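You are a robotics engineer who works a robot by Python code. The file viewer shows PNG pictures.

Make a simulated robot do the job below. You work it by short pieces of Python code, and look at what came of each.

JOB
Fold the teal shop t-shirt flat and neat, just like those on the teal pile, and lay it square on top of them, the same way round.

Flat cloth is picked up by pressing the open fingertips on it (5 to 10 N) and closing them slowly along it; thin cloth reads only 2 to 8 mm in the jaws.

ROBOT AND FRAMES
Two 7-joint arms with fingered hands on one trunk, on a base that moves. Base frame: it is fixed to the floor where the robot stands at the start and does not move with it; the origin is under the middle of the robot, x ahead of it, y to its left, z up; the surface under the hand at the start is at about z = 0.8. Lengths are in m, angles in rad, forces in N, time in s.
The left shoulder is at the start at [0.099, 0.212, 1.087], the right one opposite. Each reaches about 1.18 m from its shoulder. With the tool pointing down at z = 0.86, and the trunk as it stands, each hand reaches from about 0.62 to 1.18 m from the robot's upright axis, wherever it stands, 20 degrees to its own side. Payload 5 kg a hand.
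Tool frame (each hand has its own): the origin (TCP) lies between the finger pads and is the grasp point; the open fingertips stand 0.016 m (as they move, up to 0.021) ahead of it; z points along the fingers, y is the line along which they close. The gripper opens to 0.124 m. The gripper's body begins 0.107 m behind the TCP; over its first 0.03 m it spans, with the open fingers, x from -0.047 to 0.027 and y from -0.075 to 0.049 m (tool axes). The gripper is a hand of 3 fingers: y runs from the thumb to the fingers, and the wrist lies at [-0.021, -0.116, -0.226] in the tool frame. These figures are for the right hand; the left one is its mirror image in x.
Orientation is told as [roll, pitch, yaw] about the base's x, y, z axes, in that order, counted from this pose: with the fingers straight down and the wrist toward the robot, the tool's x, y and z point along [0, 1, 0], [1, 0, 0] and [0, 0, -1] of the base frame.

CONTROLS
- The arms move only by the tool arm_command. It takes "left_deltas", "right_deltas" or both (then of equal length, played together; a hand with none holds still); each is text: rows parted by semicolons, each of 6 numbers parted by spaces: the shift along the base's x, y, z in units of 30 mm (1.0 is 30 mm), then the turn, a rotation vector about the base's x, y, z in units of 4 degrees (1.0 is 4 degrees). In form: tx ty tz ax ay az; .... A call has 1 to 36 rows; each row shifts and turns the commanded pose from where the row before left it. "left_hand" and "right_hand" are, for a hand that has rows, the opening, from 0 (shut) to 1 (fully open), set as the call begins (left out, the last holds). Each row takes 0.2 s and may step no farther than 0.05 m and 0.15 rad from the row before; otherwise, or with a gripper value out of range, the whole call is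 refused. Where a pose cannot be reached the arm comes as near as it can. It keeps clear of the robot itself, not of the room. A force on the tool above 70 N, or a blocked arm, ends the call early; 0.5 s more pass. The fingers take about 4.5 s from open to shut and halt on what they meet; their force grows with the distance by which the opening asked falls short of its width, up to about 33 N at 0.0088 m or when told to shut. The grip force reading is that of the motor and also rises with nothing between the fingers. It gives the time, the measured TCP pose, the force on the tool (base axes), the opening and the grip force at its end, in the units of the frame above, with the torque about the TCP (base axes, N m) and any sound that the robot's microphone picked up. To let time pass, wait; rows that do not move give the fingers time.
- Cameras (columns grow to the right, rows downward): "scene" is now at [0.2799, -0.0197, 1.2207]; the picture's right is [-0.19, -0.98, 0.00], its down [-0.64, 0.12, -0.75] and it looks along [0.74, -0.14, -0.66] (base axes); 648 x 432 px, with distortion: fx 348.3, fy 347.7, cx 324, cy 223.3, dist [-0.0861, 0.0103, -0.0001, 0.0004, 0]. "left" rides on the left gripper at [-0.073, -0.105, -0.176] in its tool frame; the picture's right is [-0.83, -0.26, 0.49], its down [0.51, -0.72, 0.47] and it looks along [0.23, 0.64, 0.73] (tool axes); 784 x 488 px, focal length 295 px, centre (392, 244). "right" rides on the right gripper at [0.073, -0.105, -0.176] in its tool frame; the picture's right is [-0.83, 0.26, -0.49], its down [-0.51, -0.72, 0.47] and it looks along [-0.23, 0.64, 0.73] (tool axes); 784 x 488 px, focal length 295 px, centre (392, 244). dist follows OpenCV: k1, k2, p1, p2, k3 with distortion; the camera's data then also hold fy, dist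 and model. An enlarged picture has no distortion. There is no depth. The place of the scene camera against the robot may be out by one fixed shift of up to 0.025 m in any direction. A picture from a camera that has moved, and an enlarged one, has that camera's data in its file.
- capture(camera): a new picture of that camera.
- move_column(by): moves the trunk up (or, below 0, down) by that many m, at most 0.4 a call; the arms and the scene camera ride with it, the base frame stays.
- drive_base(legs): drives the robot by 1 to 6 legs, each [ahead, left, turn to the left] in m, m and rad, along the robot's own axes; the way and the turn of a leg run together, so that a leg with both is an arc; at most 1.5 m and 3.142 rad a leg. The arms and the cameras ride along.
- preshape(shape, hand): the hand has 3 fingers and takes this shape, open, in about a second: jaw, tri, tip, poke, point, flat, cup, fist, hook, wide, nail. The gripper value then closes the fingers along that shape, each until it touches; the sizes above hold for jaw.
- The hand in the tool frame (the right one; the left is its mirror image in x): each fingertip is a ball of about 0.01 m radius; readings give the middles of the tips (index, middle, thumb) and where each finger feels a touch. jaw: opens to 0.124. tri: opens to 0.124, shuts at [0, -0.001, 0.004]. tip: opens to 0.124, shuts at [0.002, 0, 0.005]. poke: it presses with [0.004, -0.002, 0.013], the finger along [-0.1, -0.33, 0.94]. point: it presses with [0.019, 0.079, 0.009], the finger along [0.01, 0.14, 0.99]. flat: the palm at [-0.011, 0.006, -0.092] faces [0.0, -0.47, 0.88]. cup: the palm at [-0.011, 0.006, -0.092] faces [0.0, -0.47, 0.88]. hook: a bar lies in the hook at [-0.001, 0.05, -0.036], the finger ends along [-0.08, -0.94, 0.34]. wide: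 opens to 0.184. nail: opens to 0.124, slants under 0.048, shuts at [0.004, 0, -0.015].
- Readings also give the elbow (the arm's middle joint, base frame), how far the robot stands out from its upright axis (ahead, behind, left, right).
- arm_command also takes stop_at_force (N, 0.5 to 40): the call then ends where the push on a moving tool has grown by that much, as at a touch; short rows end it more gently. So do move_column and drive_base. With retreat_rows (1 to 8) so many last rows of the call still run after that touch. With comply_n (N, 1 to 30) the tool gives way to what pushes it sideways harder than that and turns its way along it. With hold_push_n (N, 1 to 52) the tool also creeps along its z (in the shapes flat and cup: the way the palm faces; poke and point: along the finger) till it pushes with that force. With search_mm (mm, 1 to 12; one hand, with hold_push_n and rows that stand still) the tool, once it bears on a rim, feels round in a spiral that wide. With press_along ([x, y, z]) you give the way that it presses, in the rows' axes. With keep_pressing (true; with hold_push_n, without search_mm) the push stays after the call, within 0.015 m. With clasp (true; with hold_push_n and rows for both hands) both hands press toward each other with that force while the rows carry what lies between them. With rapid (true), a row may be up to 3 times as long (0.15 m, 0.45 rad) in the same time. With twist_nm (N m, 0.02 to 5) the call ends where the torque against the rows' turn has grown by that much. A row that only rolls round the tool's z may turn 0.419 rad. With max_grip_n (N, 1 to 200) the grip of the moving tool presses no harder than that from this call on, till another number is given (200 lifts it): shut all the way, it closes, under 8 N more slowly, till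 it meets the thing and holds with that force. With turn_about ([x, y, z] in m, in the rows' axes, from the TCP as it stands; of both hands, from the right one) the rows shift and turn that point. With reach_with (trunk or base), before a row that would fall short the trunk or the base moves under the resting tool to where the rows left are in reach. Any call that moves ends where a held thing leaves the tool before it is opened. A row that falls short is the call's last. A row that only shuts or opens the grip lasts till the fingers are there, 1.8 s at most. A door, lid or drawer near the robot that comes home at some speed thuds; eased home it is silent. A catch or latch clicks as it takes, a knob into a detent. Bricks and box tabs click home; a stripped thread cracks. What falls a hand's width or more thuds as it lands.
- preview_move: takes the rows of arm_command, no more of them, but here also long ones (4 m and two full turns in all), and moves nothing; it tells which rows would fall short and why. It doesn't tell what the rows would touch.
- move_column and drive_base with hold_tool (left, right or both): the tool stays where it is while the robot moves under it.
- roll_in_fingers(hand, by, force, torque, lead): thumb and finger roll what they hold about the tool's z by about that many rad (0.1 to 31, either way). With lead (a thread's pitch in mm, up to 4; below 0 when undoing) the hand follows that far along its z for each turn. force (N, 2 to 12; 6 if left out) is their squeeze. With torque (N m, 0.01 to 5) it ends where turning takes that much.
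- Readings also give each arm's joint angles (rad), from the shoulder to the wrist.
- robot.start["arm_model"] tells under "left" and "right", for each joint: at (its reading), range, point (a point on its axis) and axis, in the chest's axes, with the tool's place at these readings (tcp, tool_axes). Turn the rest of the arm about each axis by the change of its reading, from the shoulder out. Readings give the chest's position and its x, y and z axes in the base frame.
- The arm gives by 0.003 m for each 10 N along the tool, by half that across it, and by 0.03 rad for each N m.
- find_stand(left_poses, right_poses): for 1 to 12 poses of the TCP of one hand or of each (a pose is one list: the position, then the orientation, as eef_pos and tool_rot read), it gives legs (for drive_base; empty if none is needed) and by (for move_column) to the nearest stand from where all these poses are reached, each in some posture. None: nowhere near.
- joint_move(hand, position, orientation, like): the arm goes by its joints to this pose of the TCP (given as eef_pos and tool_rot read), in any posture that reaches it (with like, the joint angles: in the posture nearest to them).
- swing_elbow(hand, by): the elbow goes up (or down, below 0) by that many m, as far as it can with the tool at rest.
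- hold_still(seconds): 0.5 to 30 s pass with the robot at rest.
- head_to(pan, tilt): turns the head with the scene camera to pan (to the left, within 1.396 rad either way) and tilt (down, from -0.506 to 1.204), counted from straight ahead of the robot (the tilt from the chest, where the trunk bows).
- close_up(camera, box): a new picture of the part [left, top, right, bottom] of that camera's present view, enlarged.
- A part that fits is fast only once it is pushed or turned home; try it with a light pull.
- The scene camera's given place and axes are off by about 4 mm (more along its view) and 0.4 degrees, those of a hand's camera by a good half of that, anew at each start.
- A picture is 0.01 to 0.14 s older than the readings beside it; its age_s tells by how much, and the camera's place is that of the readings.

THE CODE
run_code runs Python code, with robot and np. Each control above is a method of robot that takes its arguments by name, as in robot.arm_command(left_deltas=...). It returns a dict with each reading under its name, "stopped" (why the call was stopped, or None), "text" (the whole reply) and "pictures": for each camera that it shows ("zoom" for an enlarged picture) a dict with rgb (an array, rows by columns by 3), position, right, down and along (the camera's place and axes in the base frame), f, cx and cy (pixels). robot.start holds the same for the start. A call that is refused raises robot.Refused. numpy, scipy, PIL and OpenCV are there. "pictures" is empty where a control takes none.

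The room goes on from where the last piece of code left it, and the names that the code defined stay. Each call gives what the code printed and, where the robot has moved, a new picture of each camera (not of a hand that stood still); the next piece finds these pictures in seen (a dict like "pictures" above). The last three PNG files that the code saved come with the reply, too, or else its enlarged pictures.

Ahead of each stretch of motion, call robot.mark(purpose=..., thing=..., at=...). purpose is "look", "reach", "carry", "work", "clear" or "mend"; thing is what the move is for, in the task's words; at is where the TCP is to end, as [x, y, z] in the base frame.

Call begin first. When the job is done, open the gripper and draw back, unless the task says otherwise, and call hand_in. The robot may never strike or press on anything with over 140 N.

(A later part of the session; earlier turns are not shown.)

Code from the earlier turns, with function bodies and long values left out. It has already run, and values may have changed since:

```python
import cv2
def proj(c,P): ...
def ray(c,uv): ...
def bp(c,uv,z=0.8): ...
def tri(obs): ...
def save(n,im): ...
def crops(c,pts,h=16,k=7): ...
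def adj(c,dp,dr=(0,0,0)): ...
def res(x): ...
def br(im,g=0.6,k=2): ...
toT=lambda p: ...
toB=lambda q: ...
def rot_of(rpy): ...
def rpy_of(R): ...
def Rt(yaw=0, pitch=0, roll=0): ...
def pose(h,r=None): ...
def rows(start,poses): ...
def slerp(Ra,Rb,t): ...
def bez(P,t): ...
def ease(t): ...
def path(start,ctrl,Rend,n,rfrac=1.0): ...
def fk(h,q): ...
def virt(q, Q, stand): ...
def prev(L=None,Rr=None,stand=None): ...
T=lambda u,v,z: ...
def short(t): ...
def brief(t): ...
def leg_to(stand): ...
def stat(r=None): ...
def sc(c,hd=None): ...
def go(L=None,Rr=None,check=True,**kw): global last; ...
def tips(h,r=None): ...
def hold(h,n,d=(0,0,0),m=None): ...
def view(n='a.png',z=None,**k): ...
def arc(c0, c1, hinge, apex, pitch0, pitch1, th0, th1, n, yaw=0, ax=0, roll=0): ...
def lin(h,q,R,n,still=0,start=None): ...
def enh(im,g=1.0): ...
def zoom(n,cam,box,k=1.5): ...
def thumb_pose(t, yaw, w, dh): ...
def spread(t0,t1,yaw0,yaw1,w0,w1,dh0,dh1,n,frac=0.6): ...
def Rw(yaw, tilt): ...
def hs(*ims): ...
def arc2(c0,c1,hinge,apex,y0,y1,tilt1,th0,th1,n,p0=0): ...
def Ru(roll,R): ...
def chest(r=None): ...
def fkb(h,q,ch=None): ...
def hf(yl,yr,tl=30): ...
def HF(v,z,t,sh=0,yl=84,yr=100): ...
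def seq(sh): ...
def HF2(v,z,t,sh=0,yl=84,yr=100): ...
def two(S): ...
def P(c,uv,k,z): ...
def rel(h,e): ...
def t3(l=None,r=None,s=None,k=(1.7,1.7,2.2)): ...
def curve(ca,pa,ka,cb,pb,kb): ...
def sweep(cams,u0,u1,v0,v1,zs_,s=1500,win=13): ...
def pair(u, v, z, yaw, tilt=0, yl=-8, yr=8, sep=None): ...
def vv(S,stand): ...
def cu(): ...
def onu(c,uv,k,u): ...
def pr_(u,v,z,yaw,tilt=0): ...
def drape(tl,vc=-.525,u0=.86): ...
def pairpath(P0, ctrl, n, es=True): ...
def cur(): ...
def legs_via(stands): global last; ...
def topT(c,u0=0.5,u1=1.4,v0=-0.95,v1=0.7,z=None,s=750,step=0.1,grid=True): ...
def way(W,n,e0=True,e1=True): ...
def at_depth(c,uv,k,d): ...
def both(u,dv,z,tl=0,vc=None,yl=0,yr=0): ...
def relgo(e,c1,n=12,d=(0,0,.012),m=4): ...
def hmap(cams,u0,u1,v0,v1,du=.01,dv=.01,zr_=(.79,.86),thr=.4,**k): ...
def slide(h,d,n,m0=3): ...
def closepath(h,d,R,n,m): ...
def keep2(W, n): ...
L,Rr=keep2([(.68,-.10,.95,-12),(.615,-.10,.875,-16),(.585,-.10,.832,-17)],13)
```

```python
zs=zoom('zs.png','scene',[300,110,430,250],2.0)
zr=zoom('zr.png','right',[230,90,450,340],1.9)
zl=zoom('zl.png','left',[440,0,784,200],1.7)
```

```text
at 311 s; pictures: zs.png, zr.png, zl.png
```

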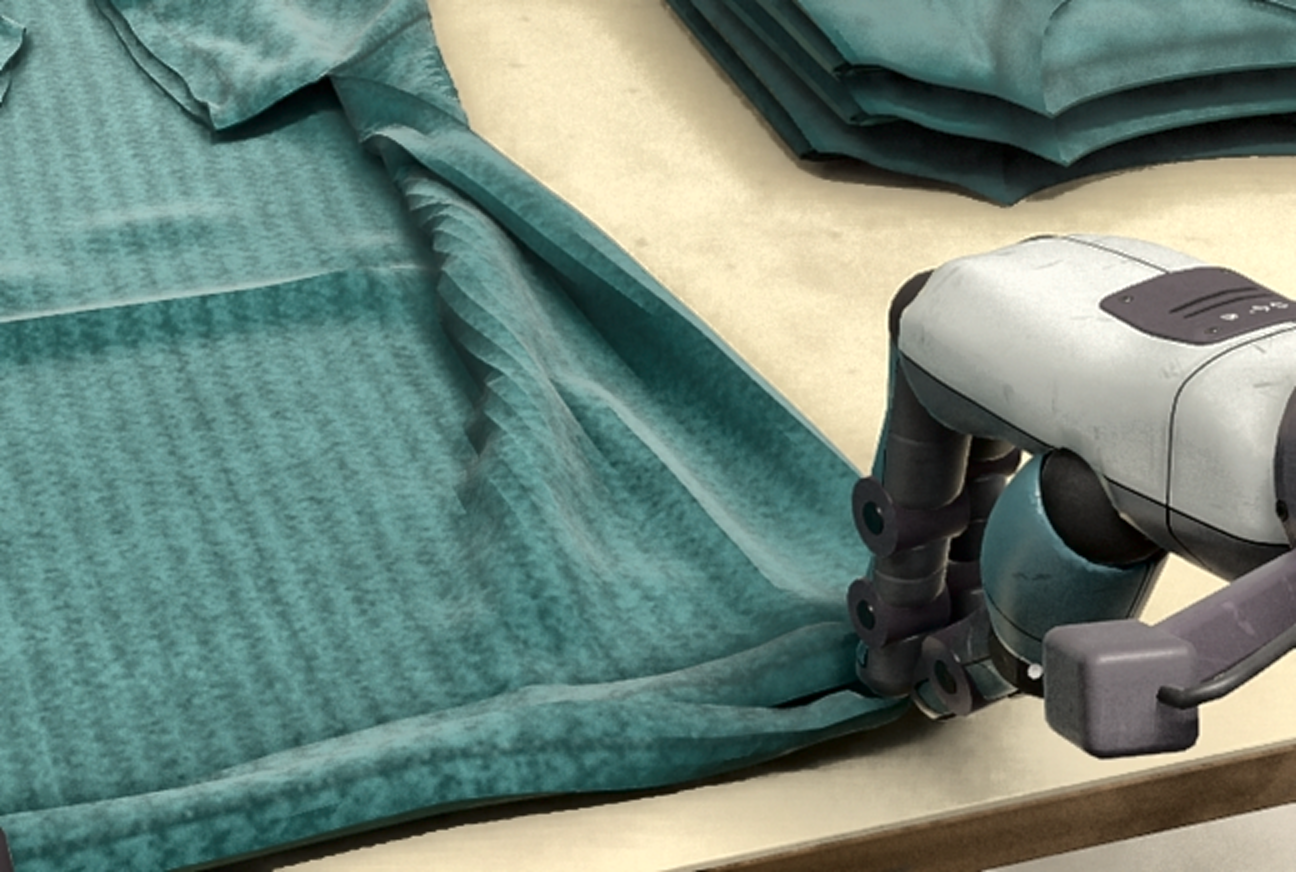

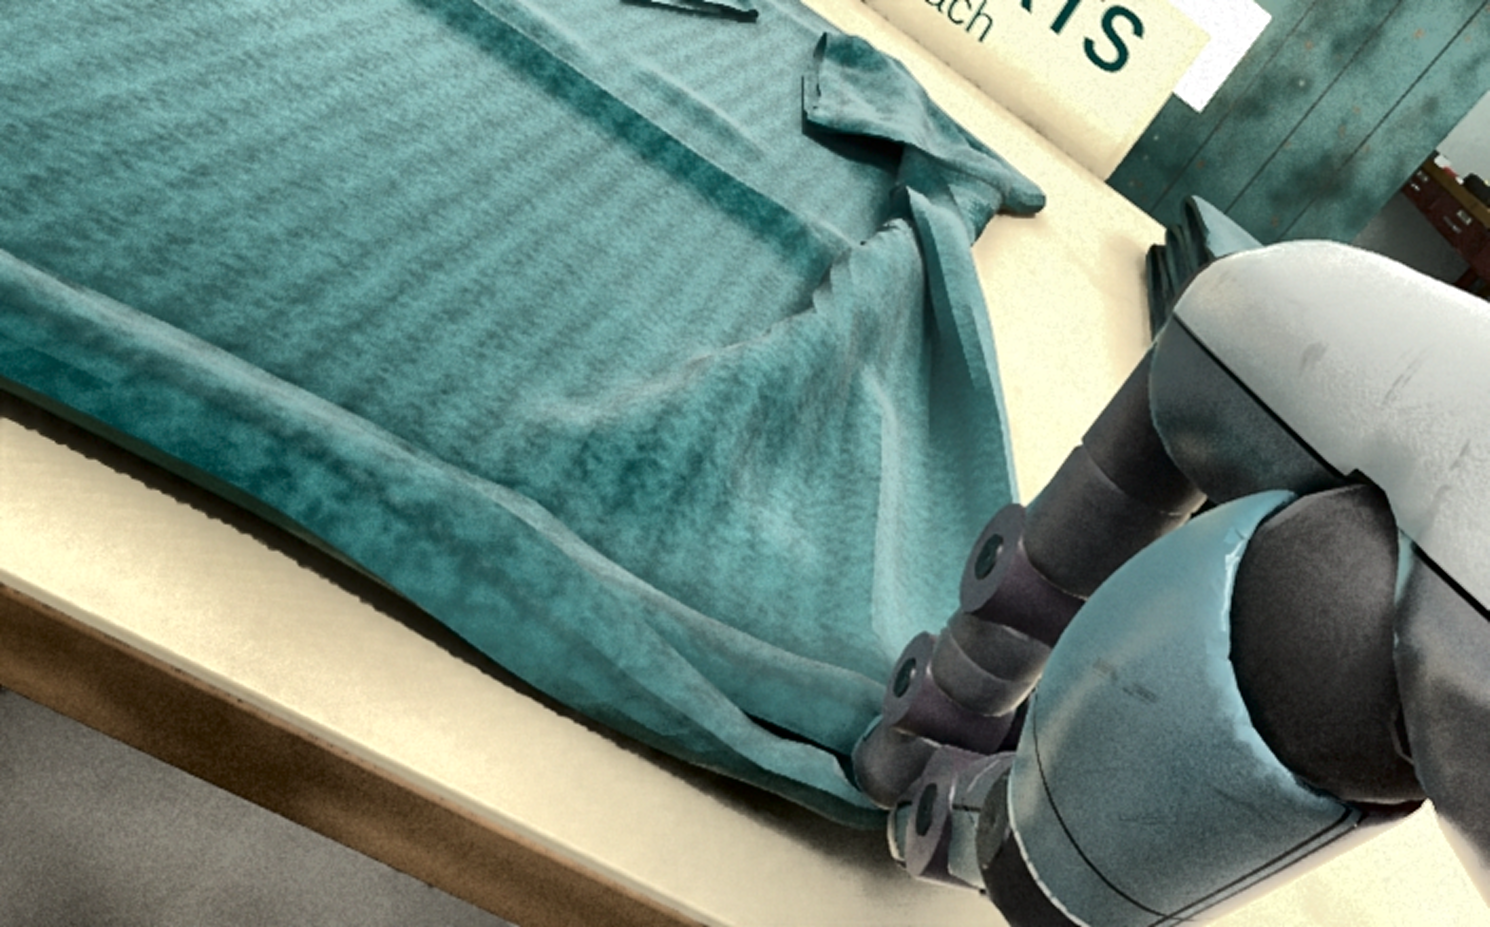

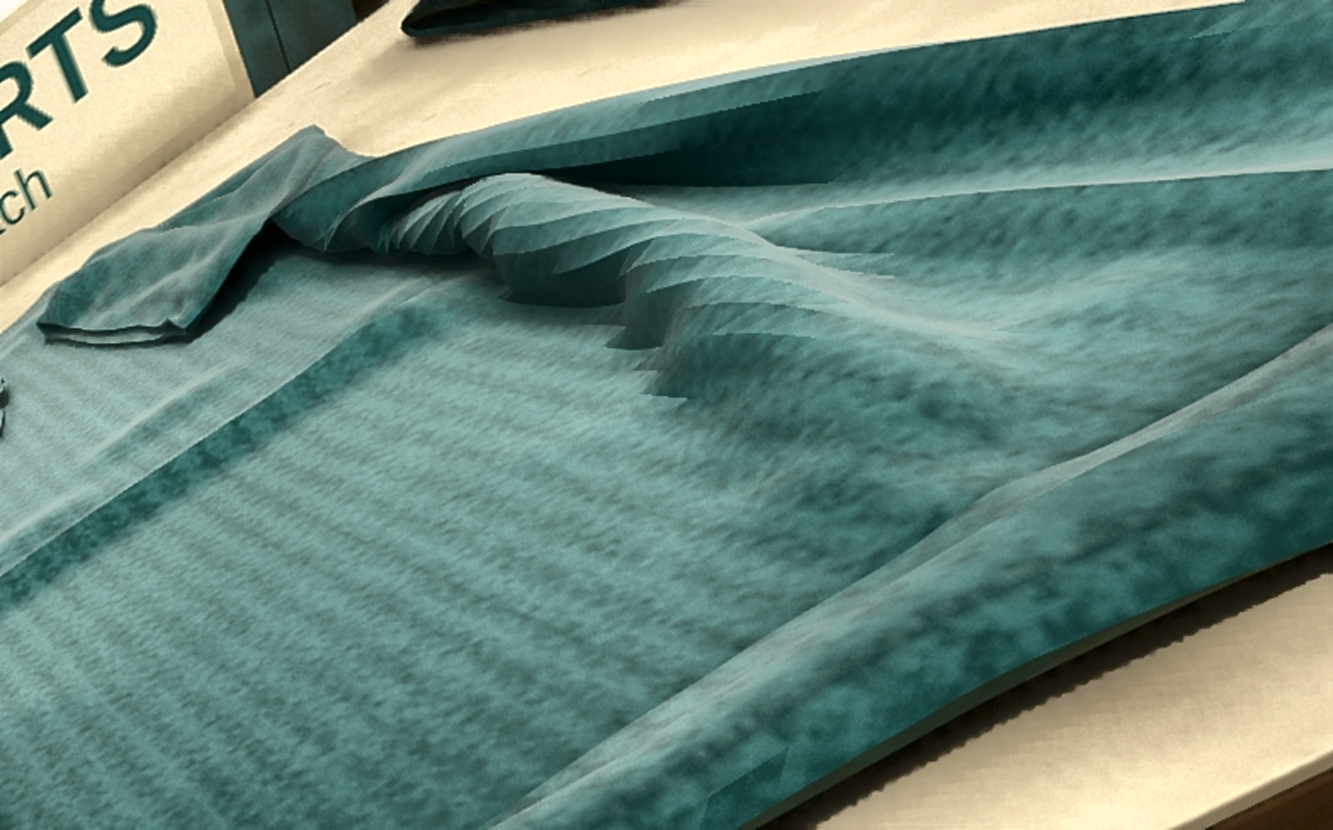

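```python
last=robot.drive_base(legs=[leg_to((-.0656-.095,-.0053,8))]);stat()
def relup(h,e,R,n=8):
    a=hold(h,5,d=(-.004,0,-.004));return a+path(a[-1],[a[-1][0]+toB((-.01,0,.07)),e],R,n)
L=relup('left',T(.53,.07,.93),Rw(0,-5));Rr=relup('right',T(.53,-.27,.93),Rw(0,-5))
go(L,Rr,left_hand=.035/.124,right_hand=.035/.124)
zs=zoom('zs.png','scene',[130,60,470,310],2.0)
```

```text
t 312.7 stopped None
left [0.498  0.0733 0.8305] ypr [  0.4 -16.9  -0.1] F [-0.4 -0.  -0.6] w 0.0 g 32.9 q [2.18, 0.649, -1.754, 2.314, 0.48, -1.47, 1.663] elb [0.27 0.53 1.08]
right [ 0.4882 -0.2682  0.8307] ypr [  0.1 -17.   -0.2] F [ 0.1 -0.2  0. ] w 0.0 g 32.4 q [-0.33, 1.642, 0.702, 2.494, 0.431, -1.11, 1.461] elb [ 0.1  -0.67  1.1 ]
base [-0.1561 -0.0121] 8.0 chest [-0.0774  0.0031  1.1018]
t 316.4 stopped None
left [0.5296 0.0707 0.9291] ypr [ 0.  -5.1  0. ] F [-0.4  0.2 -0.4] w 0.0362 g 0.1 q [2.32, 0.623, -1.585, 2.145, 0.96, -1.44, 1.433] elb [0.28 0.52 1.14]
right [ 0.5288 -0.2699  0.9307] ypr [ 0.2 -4.9 -0.1] F [-0.1 -0.3 -0.2] w 0.0353 g 0.1 q [-0.138, 1.775, 0.836, 2.309, 1.052, -1.171, 1.175] elb [ 0.13 -0.65  1.16]
base [-0.1563 -0.0121] 8.0 chest [-0.0783  0.003   1.1039]
at 316 s; pictures: scene, right, left, zs.png
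```

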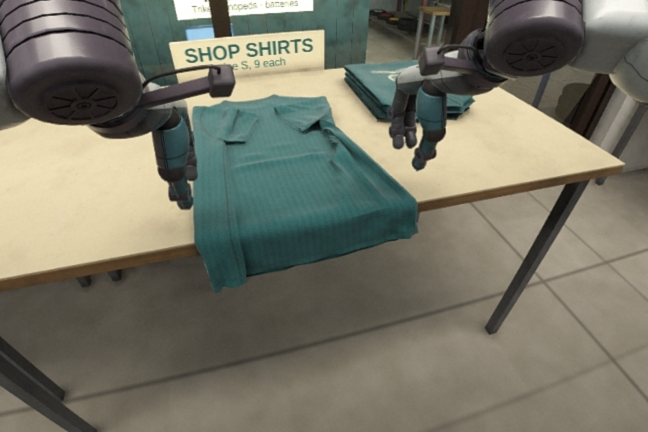

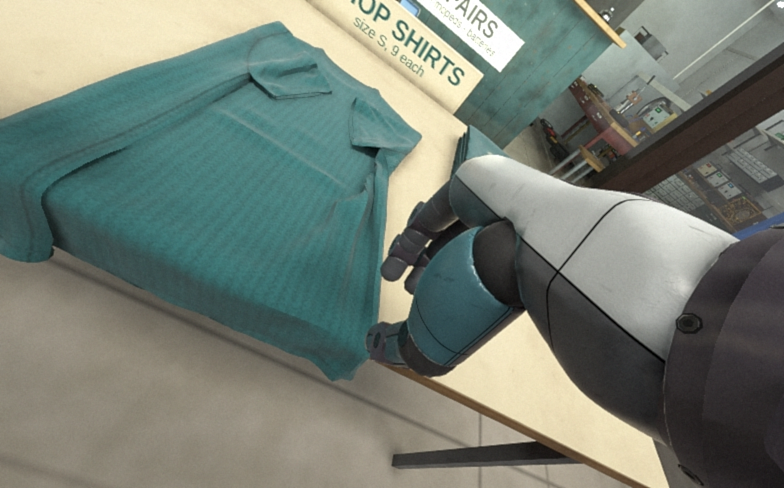

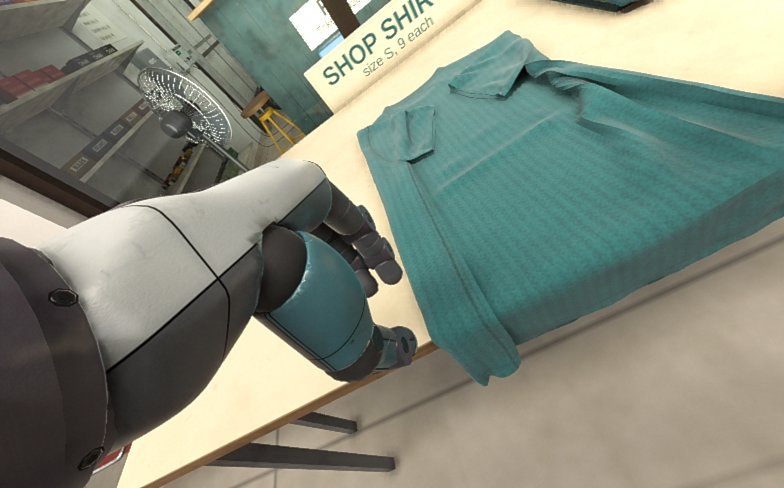

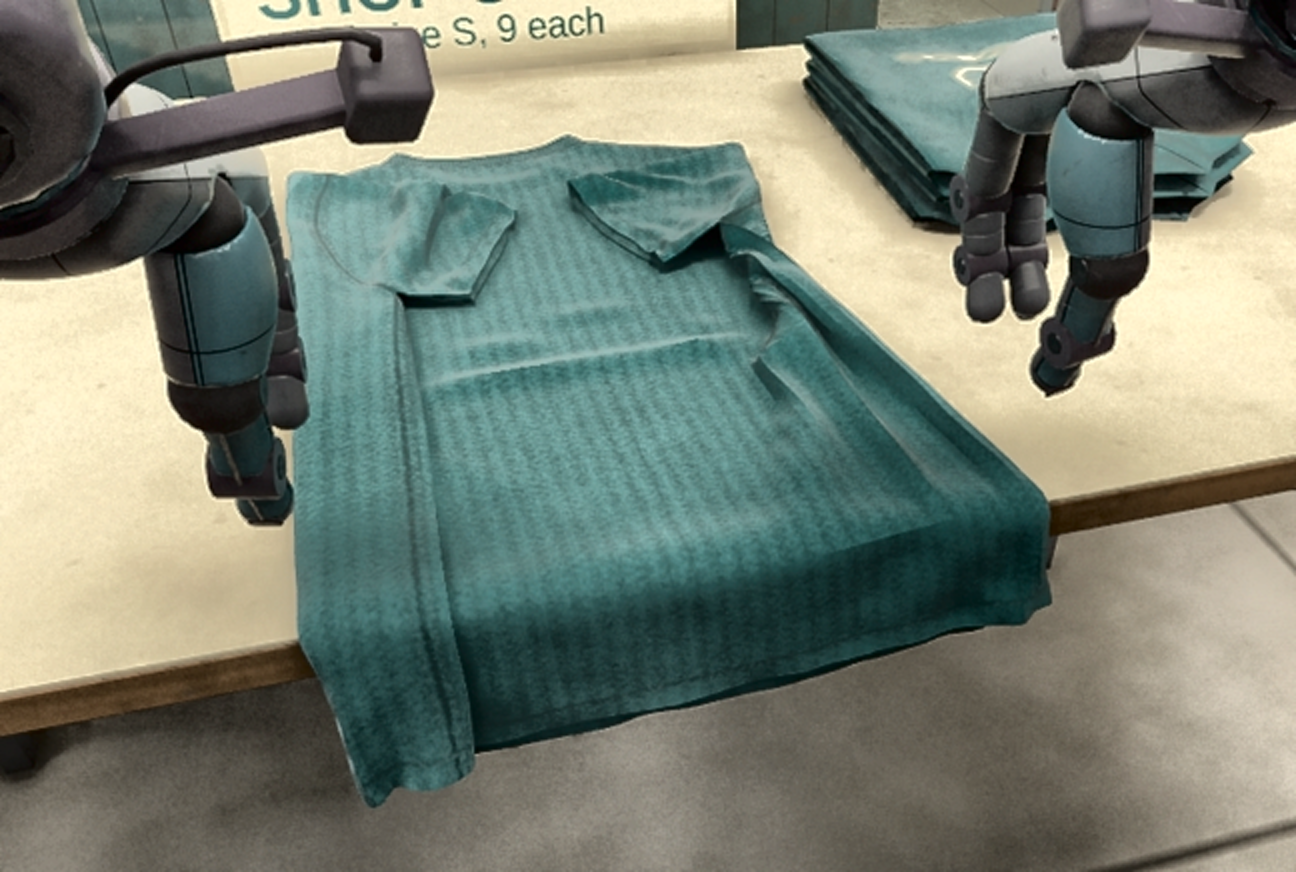

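```python
zs=zoom('zs.png','scene',[170,80,440,300],2.0)
save('a.png',enh(topT(zs,.5,1.25,-.4,.2,.805,1400,.05)))
zr=zoom('zr.png','right',[290,80,440,390],2.0)
zl=zoom('zl.png','left',[440,20,784,250],1.7)
save('zs.png',cv2.resize(enh(zs['rgb']),None,fx=1,fy=1))
save('a.png',enh(topT(zs,.5,1.25,-.4,.2,.805,1400,.05)));save('zr.png',cv2.resize(enh(zr['rgb']),None,fx=2,fy=2)[:,450:1150]);save('zl.png',cv2.resize(enh(zl['rgb']),None,fx=1.7,fy=1.7))
```

```text
at 316 s; pictures: a.png, zr.png, zl.png
```

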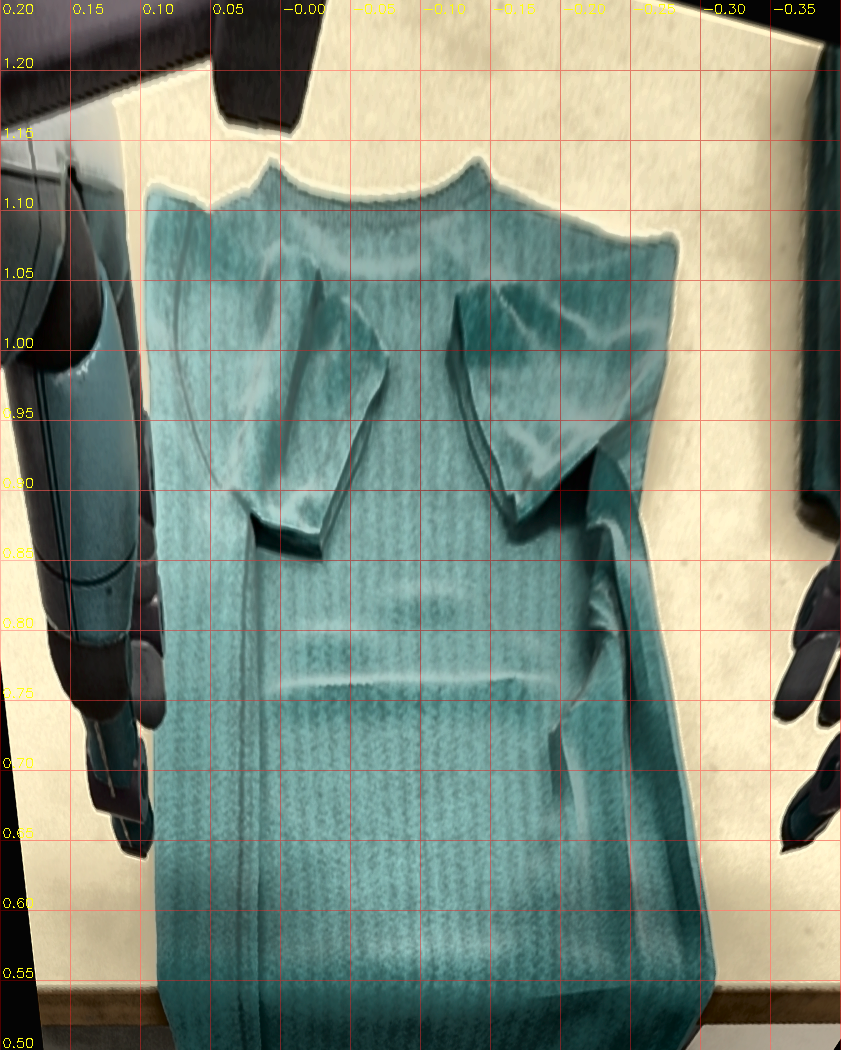

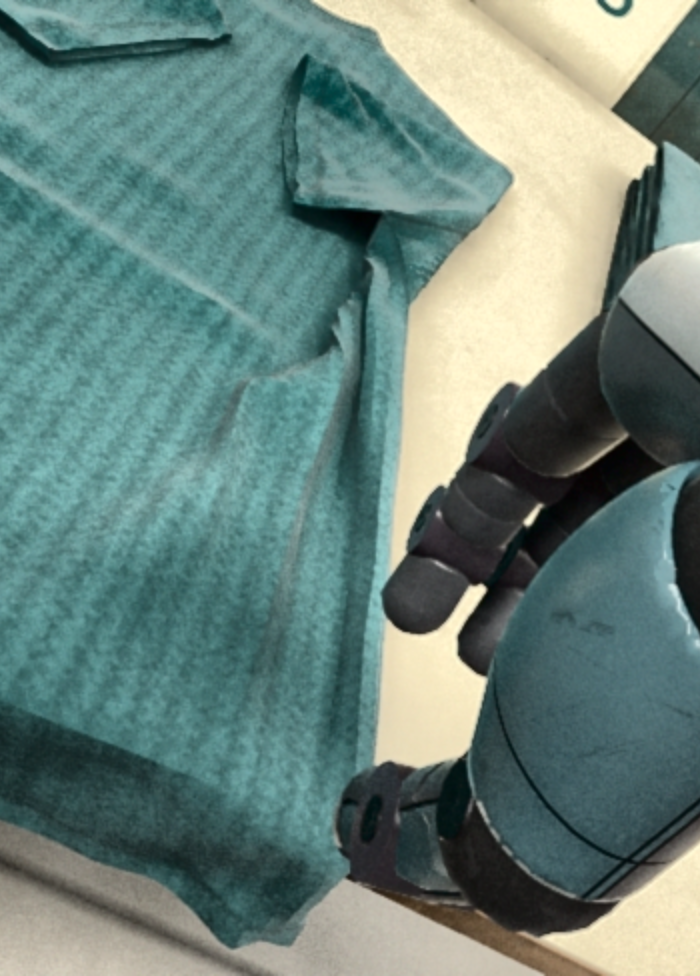

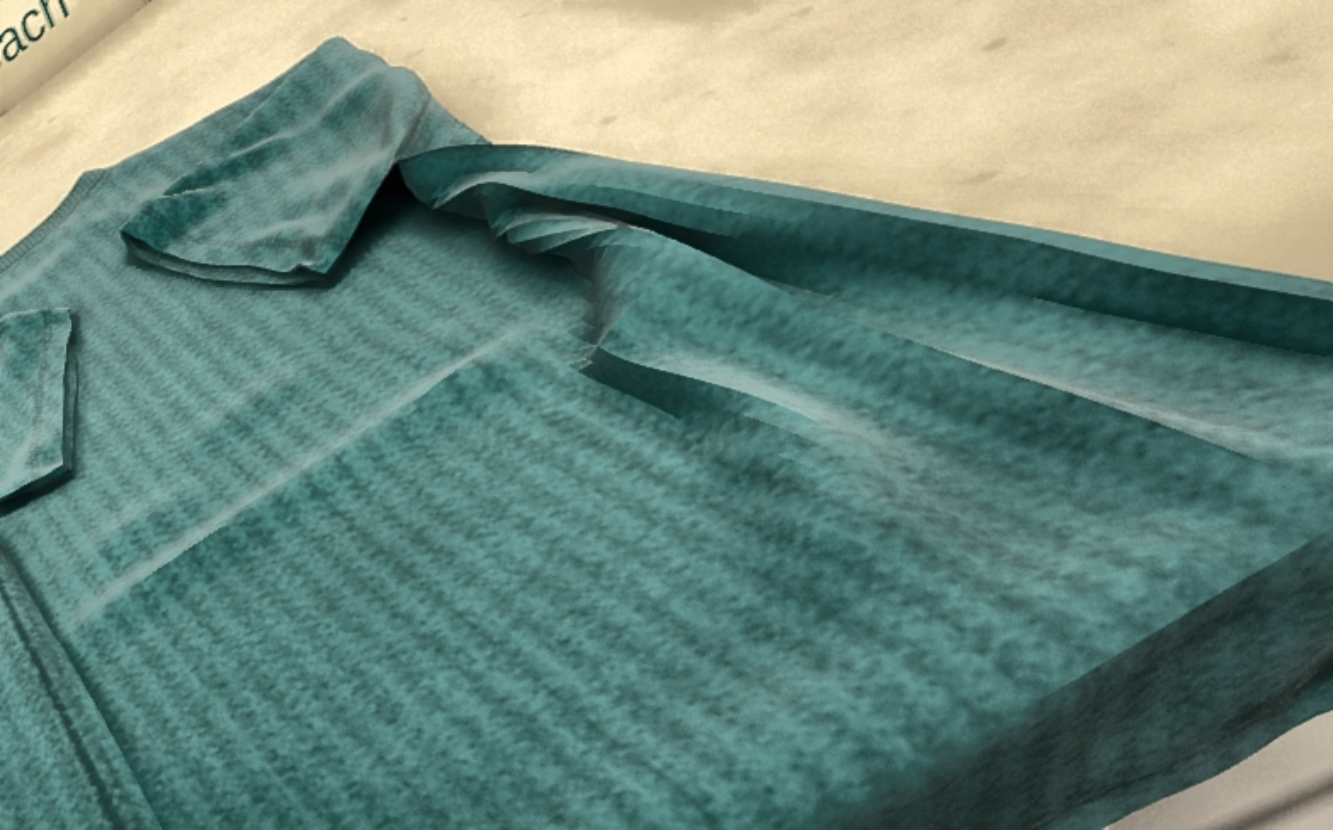

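```python
last=robot.drive_base(legs=[leg_to((-.02,-.01,8))])
eL=(T(.985,-.025,.885),Rt(-35));eR=(T(.90,-.27,.93),Rt(10))
L=path(pose('left'),[T(.85,.06,.95),eL[0]],eL[1],12);Rr=path(pose('right'),[T(.80,-.27,.94),eR[0]],eR[1],12)
print(brief(prev(L,Rr)))
robot.mark(purpose='mend',thing='left sleeve and side fold of the teal t-shirt',at=[float(x) for x in T(.99,-.10,.83)])
go(L,Rr)
zl=zoom('zl.png','left',[330,200,640,440],1.6)
zr=zoom('zr.png','right',[60,90,400,330],1.6)
zs=zoom('zs.png','scene',[180,90,390,220],2.0)
```

```text
OK
t 322.1 stopped None
left [ 0.9847 -0.0261  0.8852] ypr [-35.    0.1  -0. ] F [-0.2  0.2 -0.6] w 0.0362 g 0.0 q [2.176, 0.065, -1.464, 0.81, 1.489, -0.988, -0.009] elb [0.52 0.28 1.09]
right [ 0.9008 -0.2703  0.9284] ypr [9.8 0.1 0.2] F [-0.1 -0.4  0.1] w 0.0353 g 0.0 q [-0.387, 2.185, 0.89, 1.578, 1.52, -0.808, 0.628] elb [ 0.42 -0.54  1.23]
base [-0.0232 -0.0064] 8.1 chest [0.0567 0.0044 1.1044]
at 322 s; pictures: scene, right, left, zl.png, zr.png, zs.png
```

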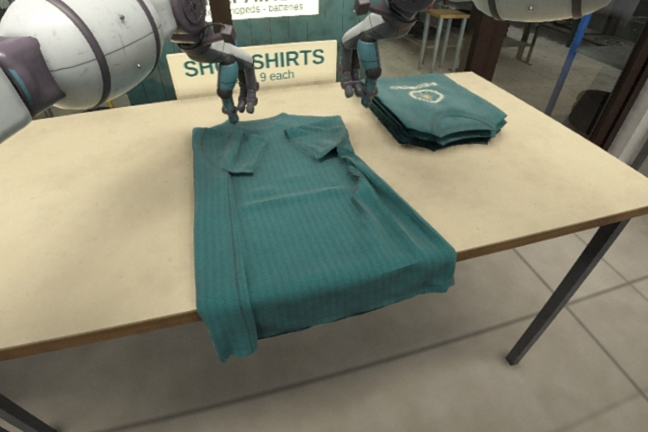

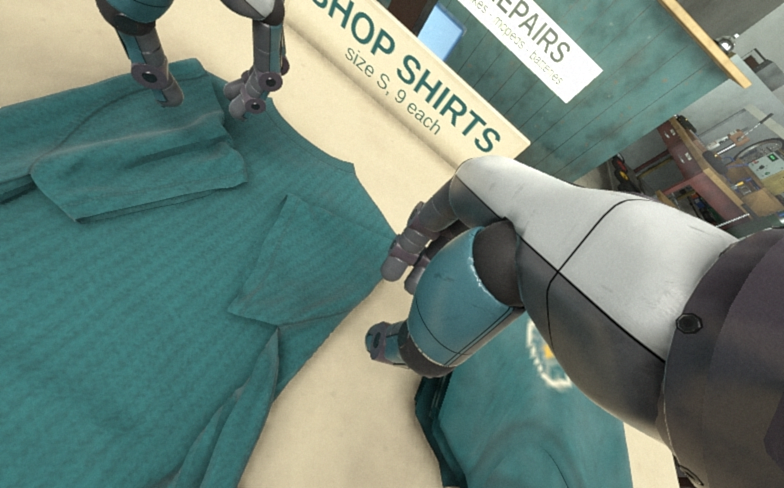

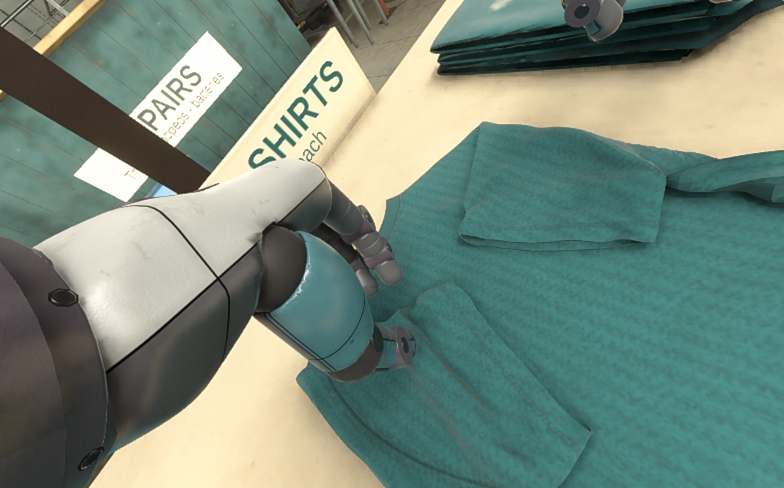

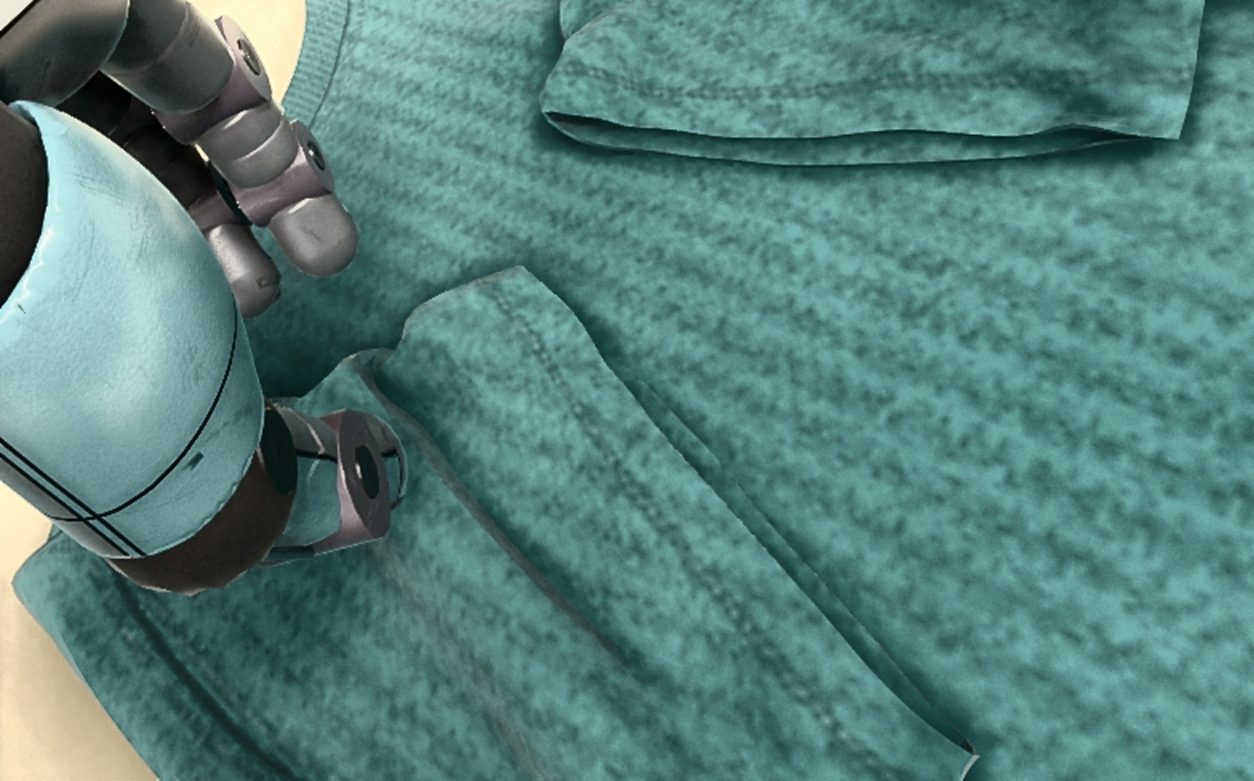

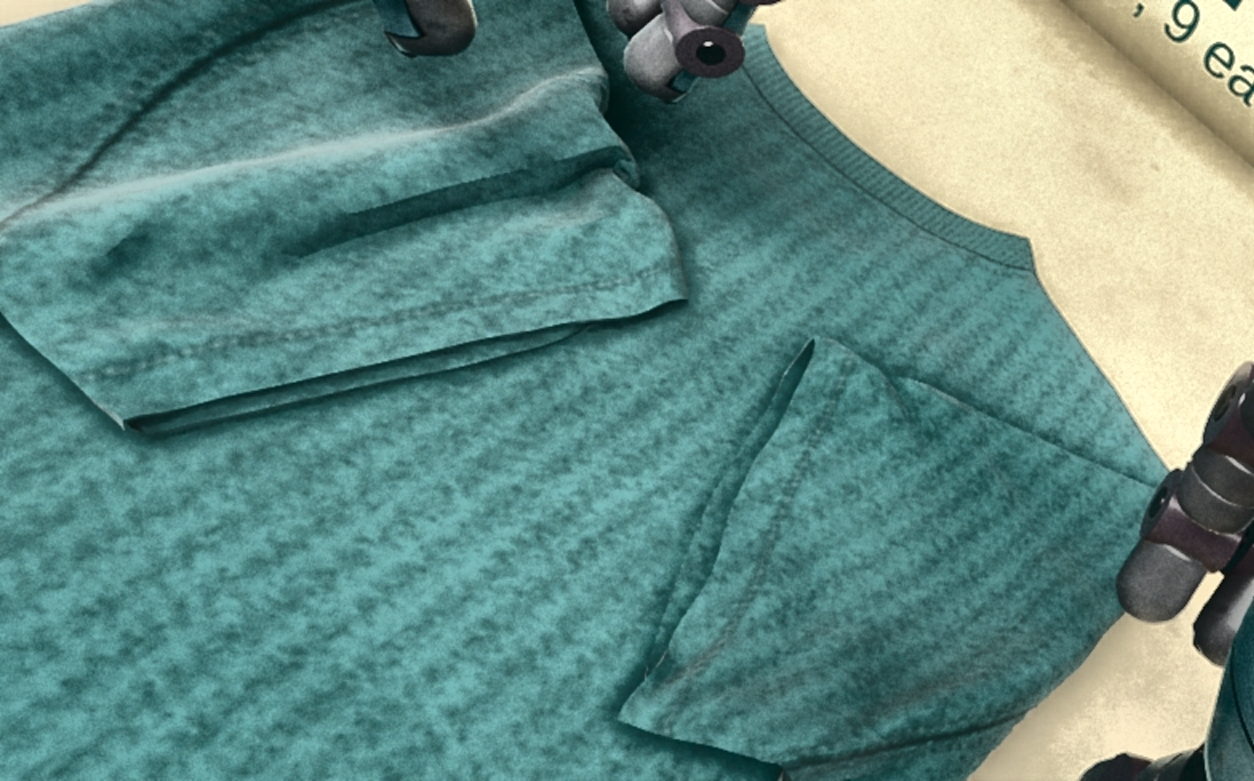

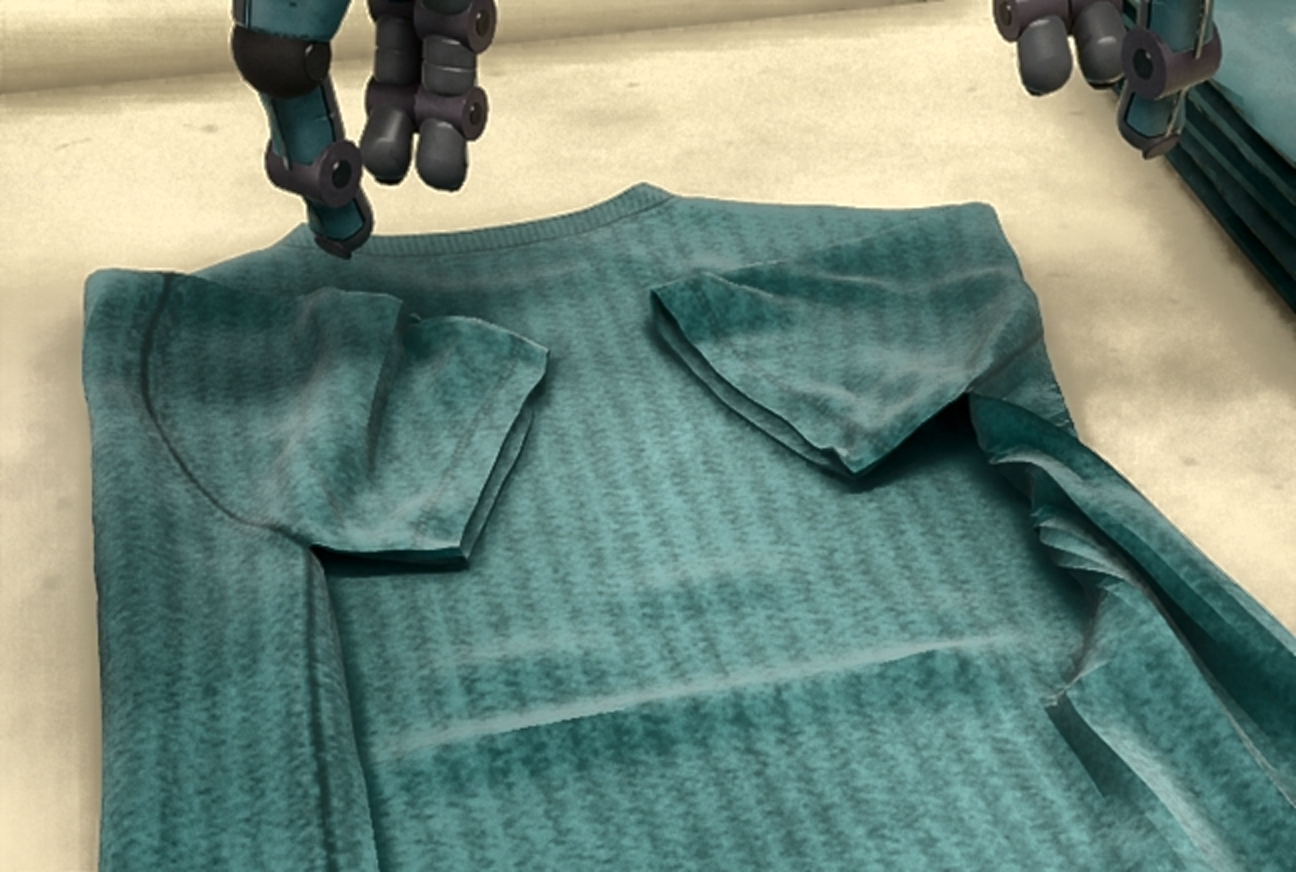

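```python
k=(1.6,1.6,2.0)
print('L tip',*t3((523,266),(687,298),(548,351),k))
print('L low',*t3((977,755),(124,428),(463,546),k))
print('L notch',*t3((395,347),(637,187),(420,318),k))
print('L wrinkle',*t3((350,357),(622,148),(402,299),k))
print('R tip',*t3((542,108),(813,338),(652,293),k))
print('R low',*t3((1181,138),(618,718),(855,474),k))
print('R notch',*t3((565,42),(893,377),(722,273),k))
print('neck R',*t3(None,(1029,238),(643,183),k))
for z in(.80,.815):print(z,'L sh',P(zs,(88,275),2,z),'R sh',P(zs,(990,205),2,z),'L under',P(zs,(312,545),2,z),'R under',P(zs,(968,392),2,z),'neck',P(zs,(643,183),2,z),P(zs,(305,225),2,z))
a=robot.close_up(camera='left',box=[330,100,720,470])['pictures']['zoom'];b=robot.close_up(camera='right',box=[20,70,400,340])['pictures']['zoom']
hmap([a,b],.90,1.07,-.22,.0,dv=.01,s=1500,zr_=(.785,.84))
```

```text
L tip [ 0.9968 -0.0792  0.8013] [0.0013 0.0019 0.0018]
L low [ 0.8566 -0.0293  0.8077] [0.0019 0.0031 0.0021]
L notch [ 1.017  -0.0365  0.8096] [0.0021 0.004  0.0055]
L wrinkle [ 1.0211 -0.028   0.818 ] [0.0005 0.0028 0.0025]
R tip [ 1.0094 -0.1237  0.8145] [0.0009 0.002  0.0012]
R low [ 0.8671 -0.1692  0.8078] [0.0013 0.0017 0.0014]
R notch [ 1.0185 -0.1523  0.8126] [0.0038 0.002  0.0033]
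neck R [ 1.1481 -0.1453  0.7982] [0.0015 0.0015]
0.8 L sh [1.1189 0.0964 0.8   ] R sh [ 1.0834 -0.2879  0.8   ] L under [0.887  0.0208 0.8   ] R under [ 0.9278 -0.2295  0.8   ] neck [ 1.1466 -0.144   0.8   ] [1.1432 0.0057 0.8   ]
0.815 L sh [1.0863 0.0926 0.815 ] R sh [ 1.0521 -0.2775  0.815 ] L under [0.863  0.0198 0.815 ] R under [ 0.9023 -0.2212  0.815 ] neck [ 1.113  -0.1388  0.815 ] [1.1097 0.0053 0.815 ]
        0  -10  -20  -30  -40  -50  -60  -70  -80  -90 -100 -110 -120 -130 -140 -150 -160 -170 -180 -190 -200 -210 -220
1.07    .   38   38    .   32  -12  -10   -5   -4   -4   -4   -3   -3   -2   -3   -2   14   -4   -4   -4   -4   -4   13
1.06    .    .    .   -5   -5   -7   -6   -5   -3   -4   -4   -4   -4   -3   -3   30   15   14   13   13   13   12   11
1.05    .   16   15    .   -5   -5   -5   -4   -4   -4   -4   -5   -4   -4   -3   30   30   14   28   28    9    7    7
1.04    .   16   17   16   15   -4   -4   -4   -4   -4   -5   -5   31   16   16   16   14   42   42    6    6    6    6
1.03    .   16   20   28    6   15   33   -3   -5   -4   -5   32   32   15   15   11   11   10    9    7    5    4    4
1.02   30   16   15   13    8    9   12   14   -3   -4   -4   32   32   14   14   12   11   10    5    3    4    4   20
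1.01   15   32   14   12   10   10    9   10   14   31   -4   -2   11   11   14   14    .   22    2    1    1    1    1
1.00    .    .   11   11   11   10    7    3    2   32   -5   -4   11   10    9    .    4    3    1    0    0    0    0
0.99    .    .    5    3    .   28    3    2    2    2   -4   -4   -3    6    4    2    1    1    0    0    0    0    0
0.98    .   12    7    2    4    1    0    0    0    0   -5   -4   -2    1    2    2    1    0    0    0    1    0    0
0.97   12   11    5    2    2    1    0    0    0   -5   -5   -5   -3    1    2    1    0    0    0    1    1    1    0
0.96   10    5    4    1    0    0    1    0   -1   -5   -5   -5   -5    1    2    1    0    0    0    1    2    1    1
0.95    9    6    1   -1   -1    0    1    0   -5   -5   -5   -5   -5   -2    1    1    1    1    1    2    4   32    4
0.94    9    7   -1   -1   -1    0   -1   -5   -5   -5   -5   -5   -5   -4    0    1    1    2    2   33    6    6    7
0.93    6    5   -1   -1    0    0   -1   -5   -5   -5   -5   -5   -5   -4   -1    1    1    3    4   20   37    9   10
0.92    3    1   -1   -1    0    0   -1   -5   -5   -5   -5   -5   -5   -5   -3    1    1    4    6   20   39   27   28
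0.91    1   -1   -1    0    0   -1   -5   -5   -5   -5   -5   -5   -5   -5   -4   -1    1    2    7   10   40   42   30
0.90    3    1    0    0    0   -2   -5   -5   -5   -5   -5   -5   -5   -5   -5   -1    1    2   -6   12    .    .   30
at 322 s; pictures: 678_zoom.png, 679_zoom.png
```

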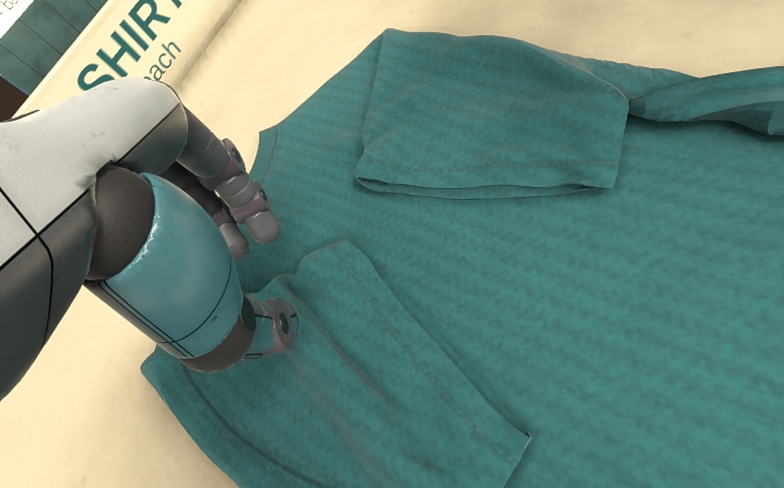

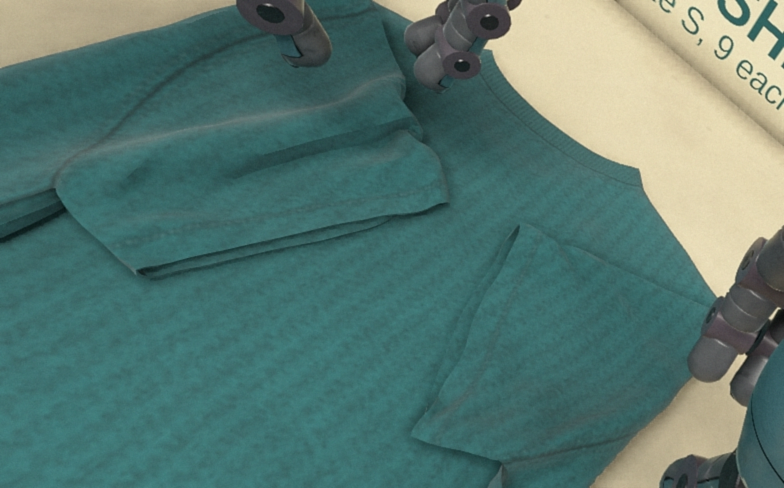

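```python
RL=Rt(-30,-5.5)
pl=T(.9987,-.040,.8215)
L=path(pose('left'),[T(.9987,-.04,.86),pl],RL,8,.7)
go(L,None)
go(hold('left',3),None,hold_push_n=2)
print(tips('left'))
zr=zoom('zr.png','right',[170,90,330,230],1.4)
zl=zoom('zl.png','left',[340,230,480,380],1.3)
```

```text
t 324.3 stopped None
left [ 0.9996 -0.04    0.8215] ypr [-30.1  -5.7   0. ] F [-0.7 -0.1 -0.3] w 0.0362 g 0.1 q [2.105, 0.075, -1.52, 0.859, 1.361, -0.805, 0.164] elb [0.52 0.28 1.05]
right [ 0.9007 -0.2703  0.9285] ypr [9.8 0.1 0.2] F [ 0.1 -0.5  0. ] w 0.0353 g 0.1 q [-0.387, 2.185, 0.892, 1.578, 1.52, -0.81, 0.628] elb [ 0.42 -0.54  1.23]
base [-0.0232 -0.0064] 8.1 chest [0.0568 0.0044 1.104 ]
t 325.1 stopped None
left [ 0.9996 -0.04    0.8191] ypr [-30.1  -5.7   0. ] F [-0.8 -0.4  1.1] w 0.0362 g 0.0 q [2.101, 0.075, -1.52, 0.857, 1.36, -0.803, 0.162] elb [0.52 0.28 1.05]
right [ 0.9006 -0.2704  0.9285] ypr [9.8 0.1 0.2] F [ 0.2 -0.3  0. ] w 0.0353 g 0.0 q [-0.387, 2.185, 0.892, 1.578, 1.52, -0.81, 0.628] elb [ 0.42 -0.54  1.23]
base [-0.0232 -0.0064] 8.1 chest [0.0567 0.0044 1.104 ]
[[ 1.0193 -0.0601  0.817 ]
 [ 1.0302 -0.0402  0.817 ]
 [ 0.9761 -0.0259  0.8135]]
at 325 s; pictures: scene, left, zr.png, zl.png
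```

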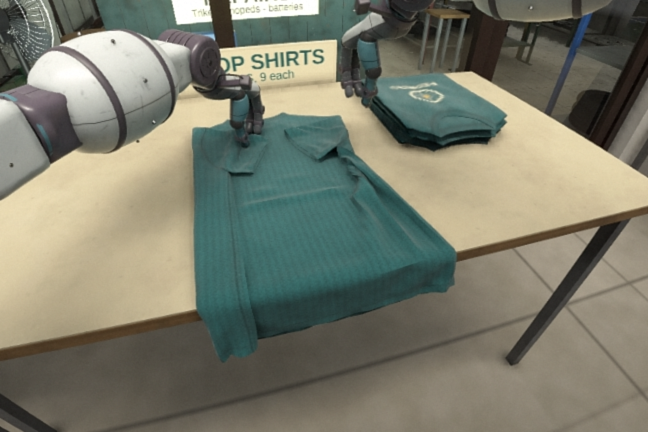

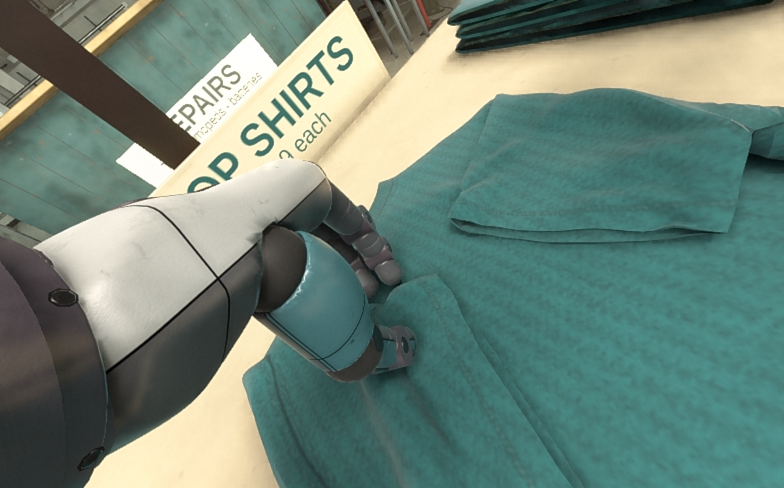

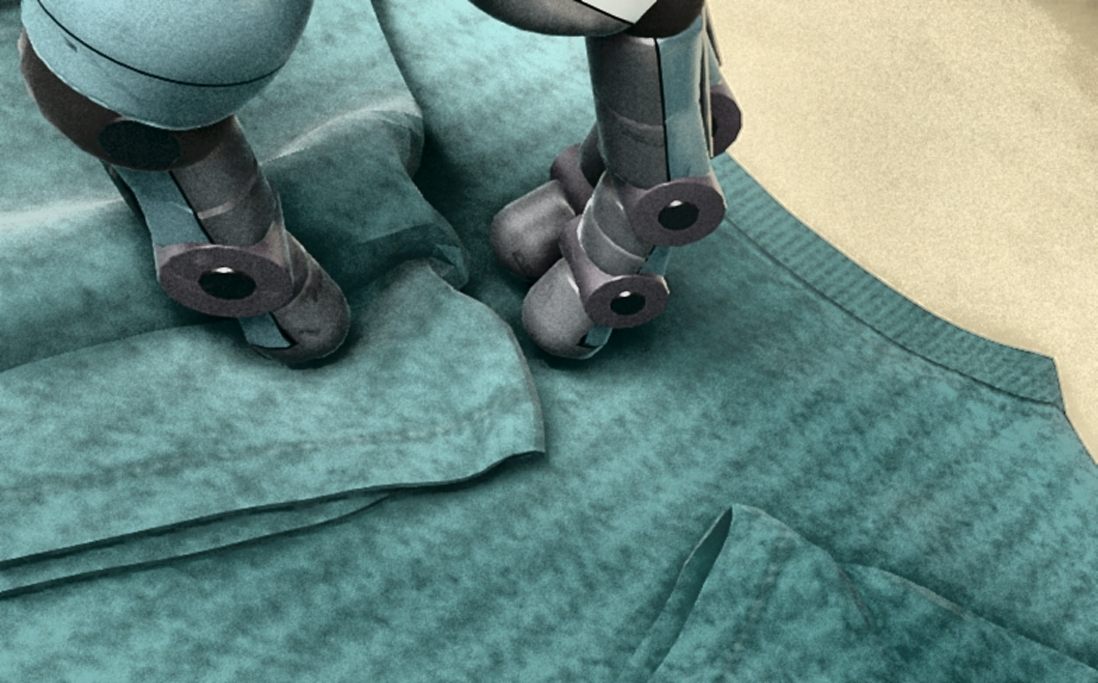

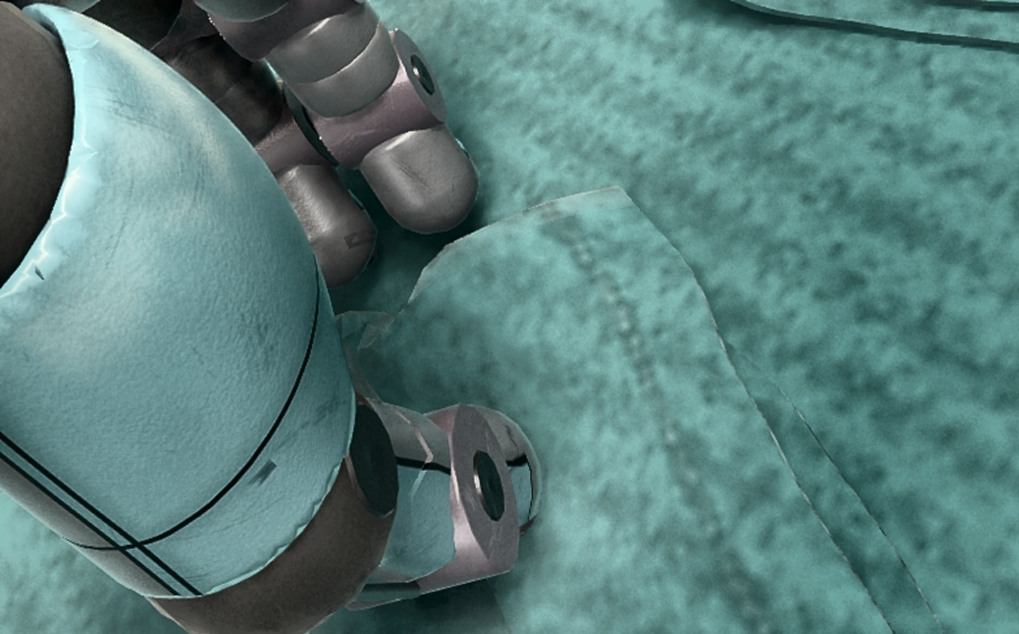

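```python
go(closepath('left',(-.0156,.009,0),Rt(-30,-3.5),10,6),None,hold_push_n=2.5,left_hand=0)
print(tips('left'))
zr=zoom('zr.png','right',[170,90,330,230],1.4)
zl=zoom('zl.png','left',[340,230,480,380],1.3)
```

```text
t 327.7 stopped None
left [ 0.984  -0.0309  0.8166] ypr [-30.   -3.5   0. ] F [-0.8  0.   3. ] w 0.0 g 33.1 q [2.105, 0.105, -1.525, 0.913, 1.354, -0.845, 0.192] elb [0.51 0.3  1.05]
right [ 0.9006 -0.2703  0.9286] ypr [9.8 0.1 0.2] F [-0.3 -0.6 -0.1] w 0.0353 g 0.0 q [-0.387, 2.185, 0.892, 1.578, 1.52, -0.81, 0.628] elb [ 0.42 -0.54  1.23]
base [-0.0232 -0.0064] 8.1 chest [0.0565 0.0044 1.104 ]
[[ 0.9845 -0.0412  0.8111]
 [ 0.9912 -0.0154  0.8142]
 [ 0.9738 -0.0255  0.8112]]
at 328 s; pictures: scene, left, zr.png, zl.png
```

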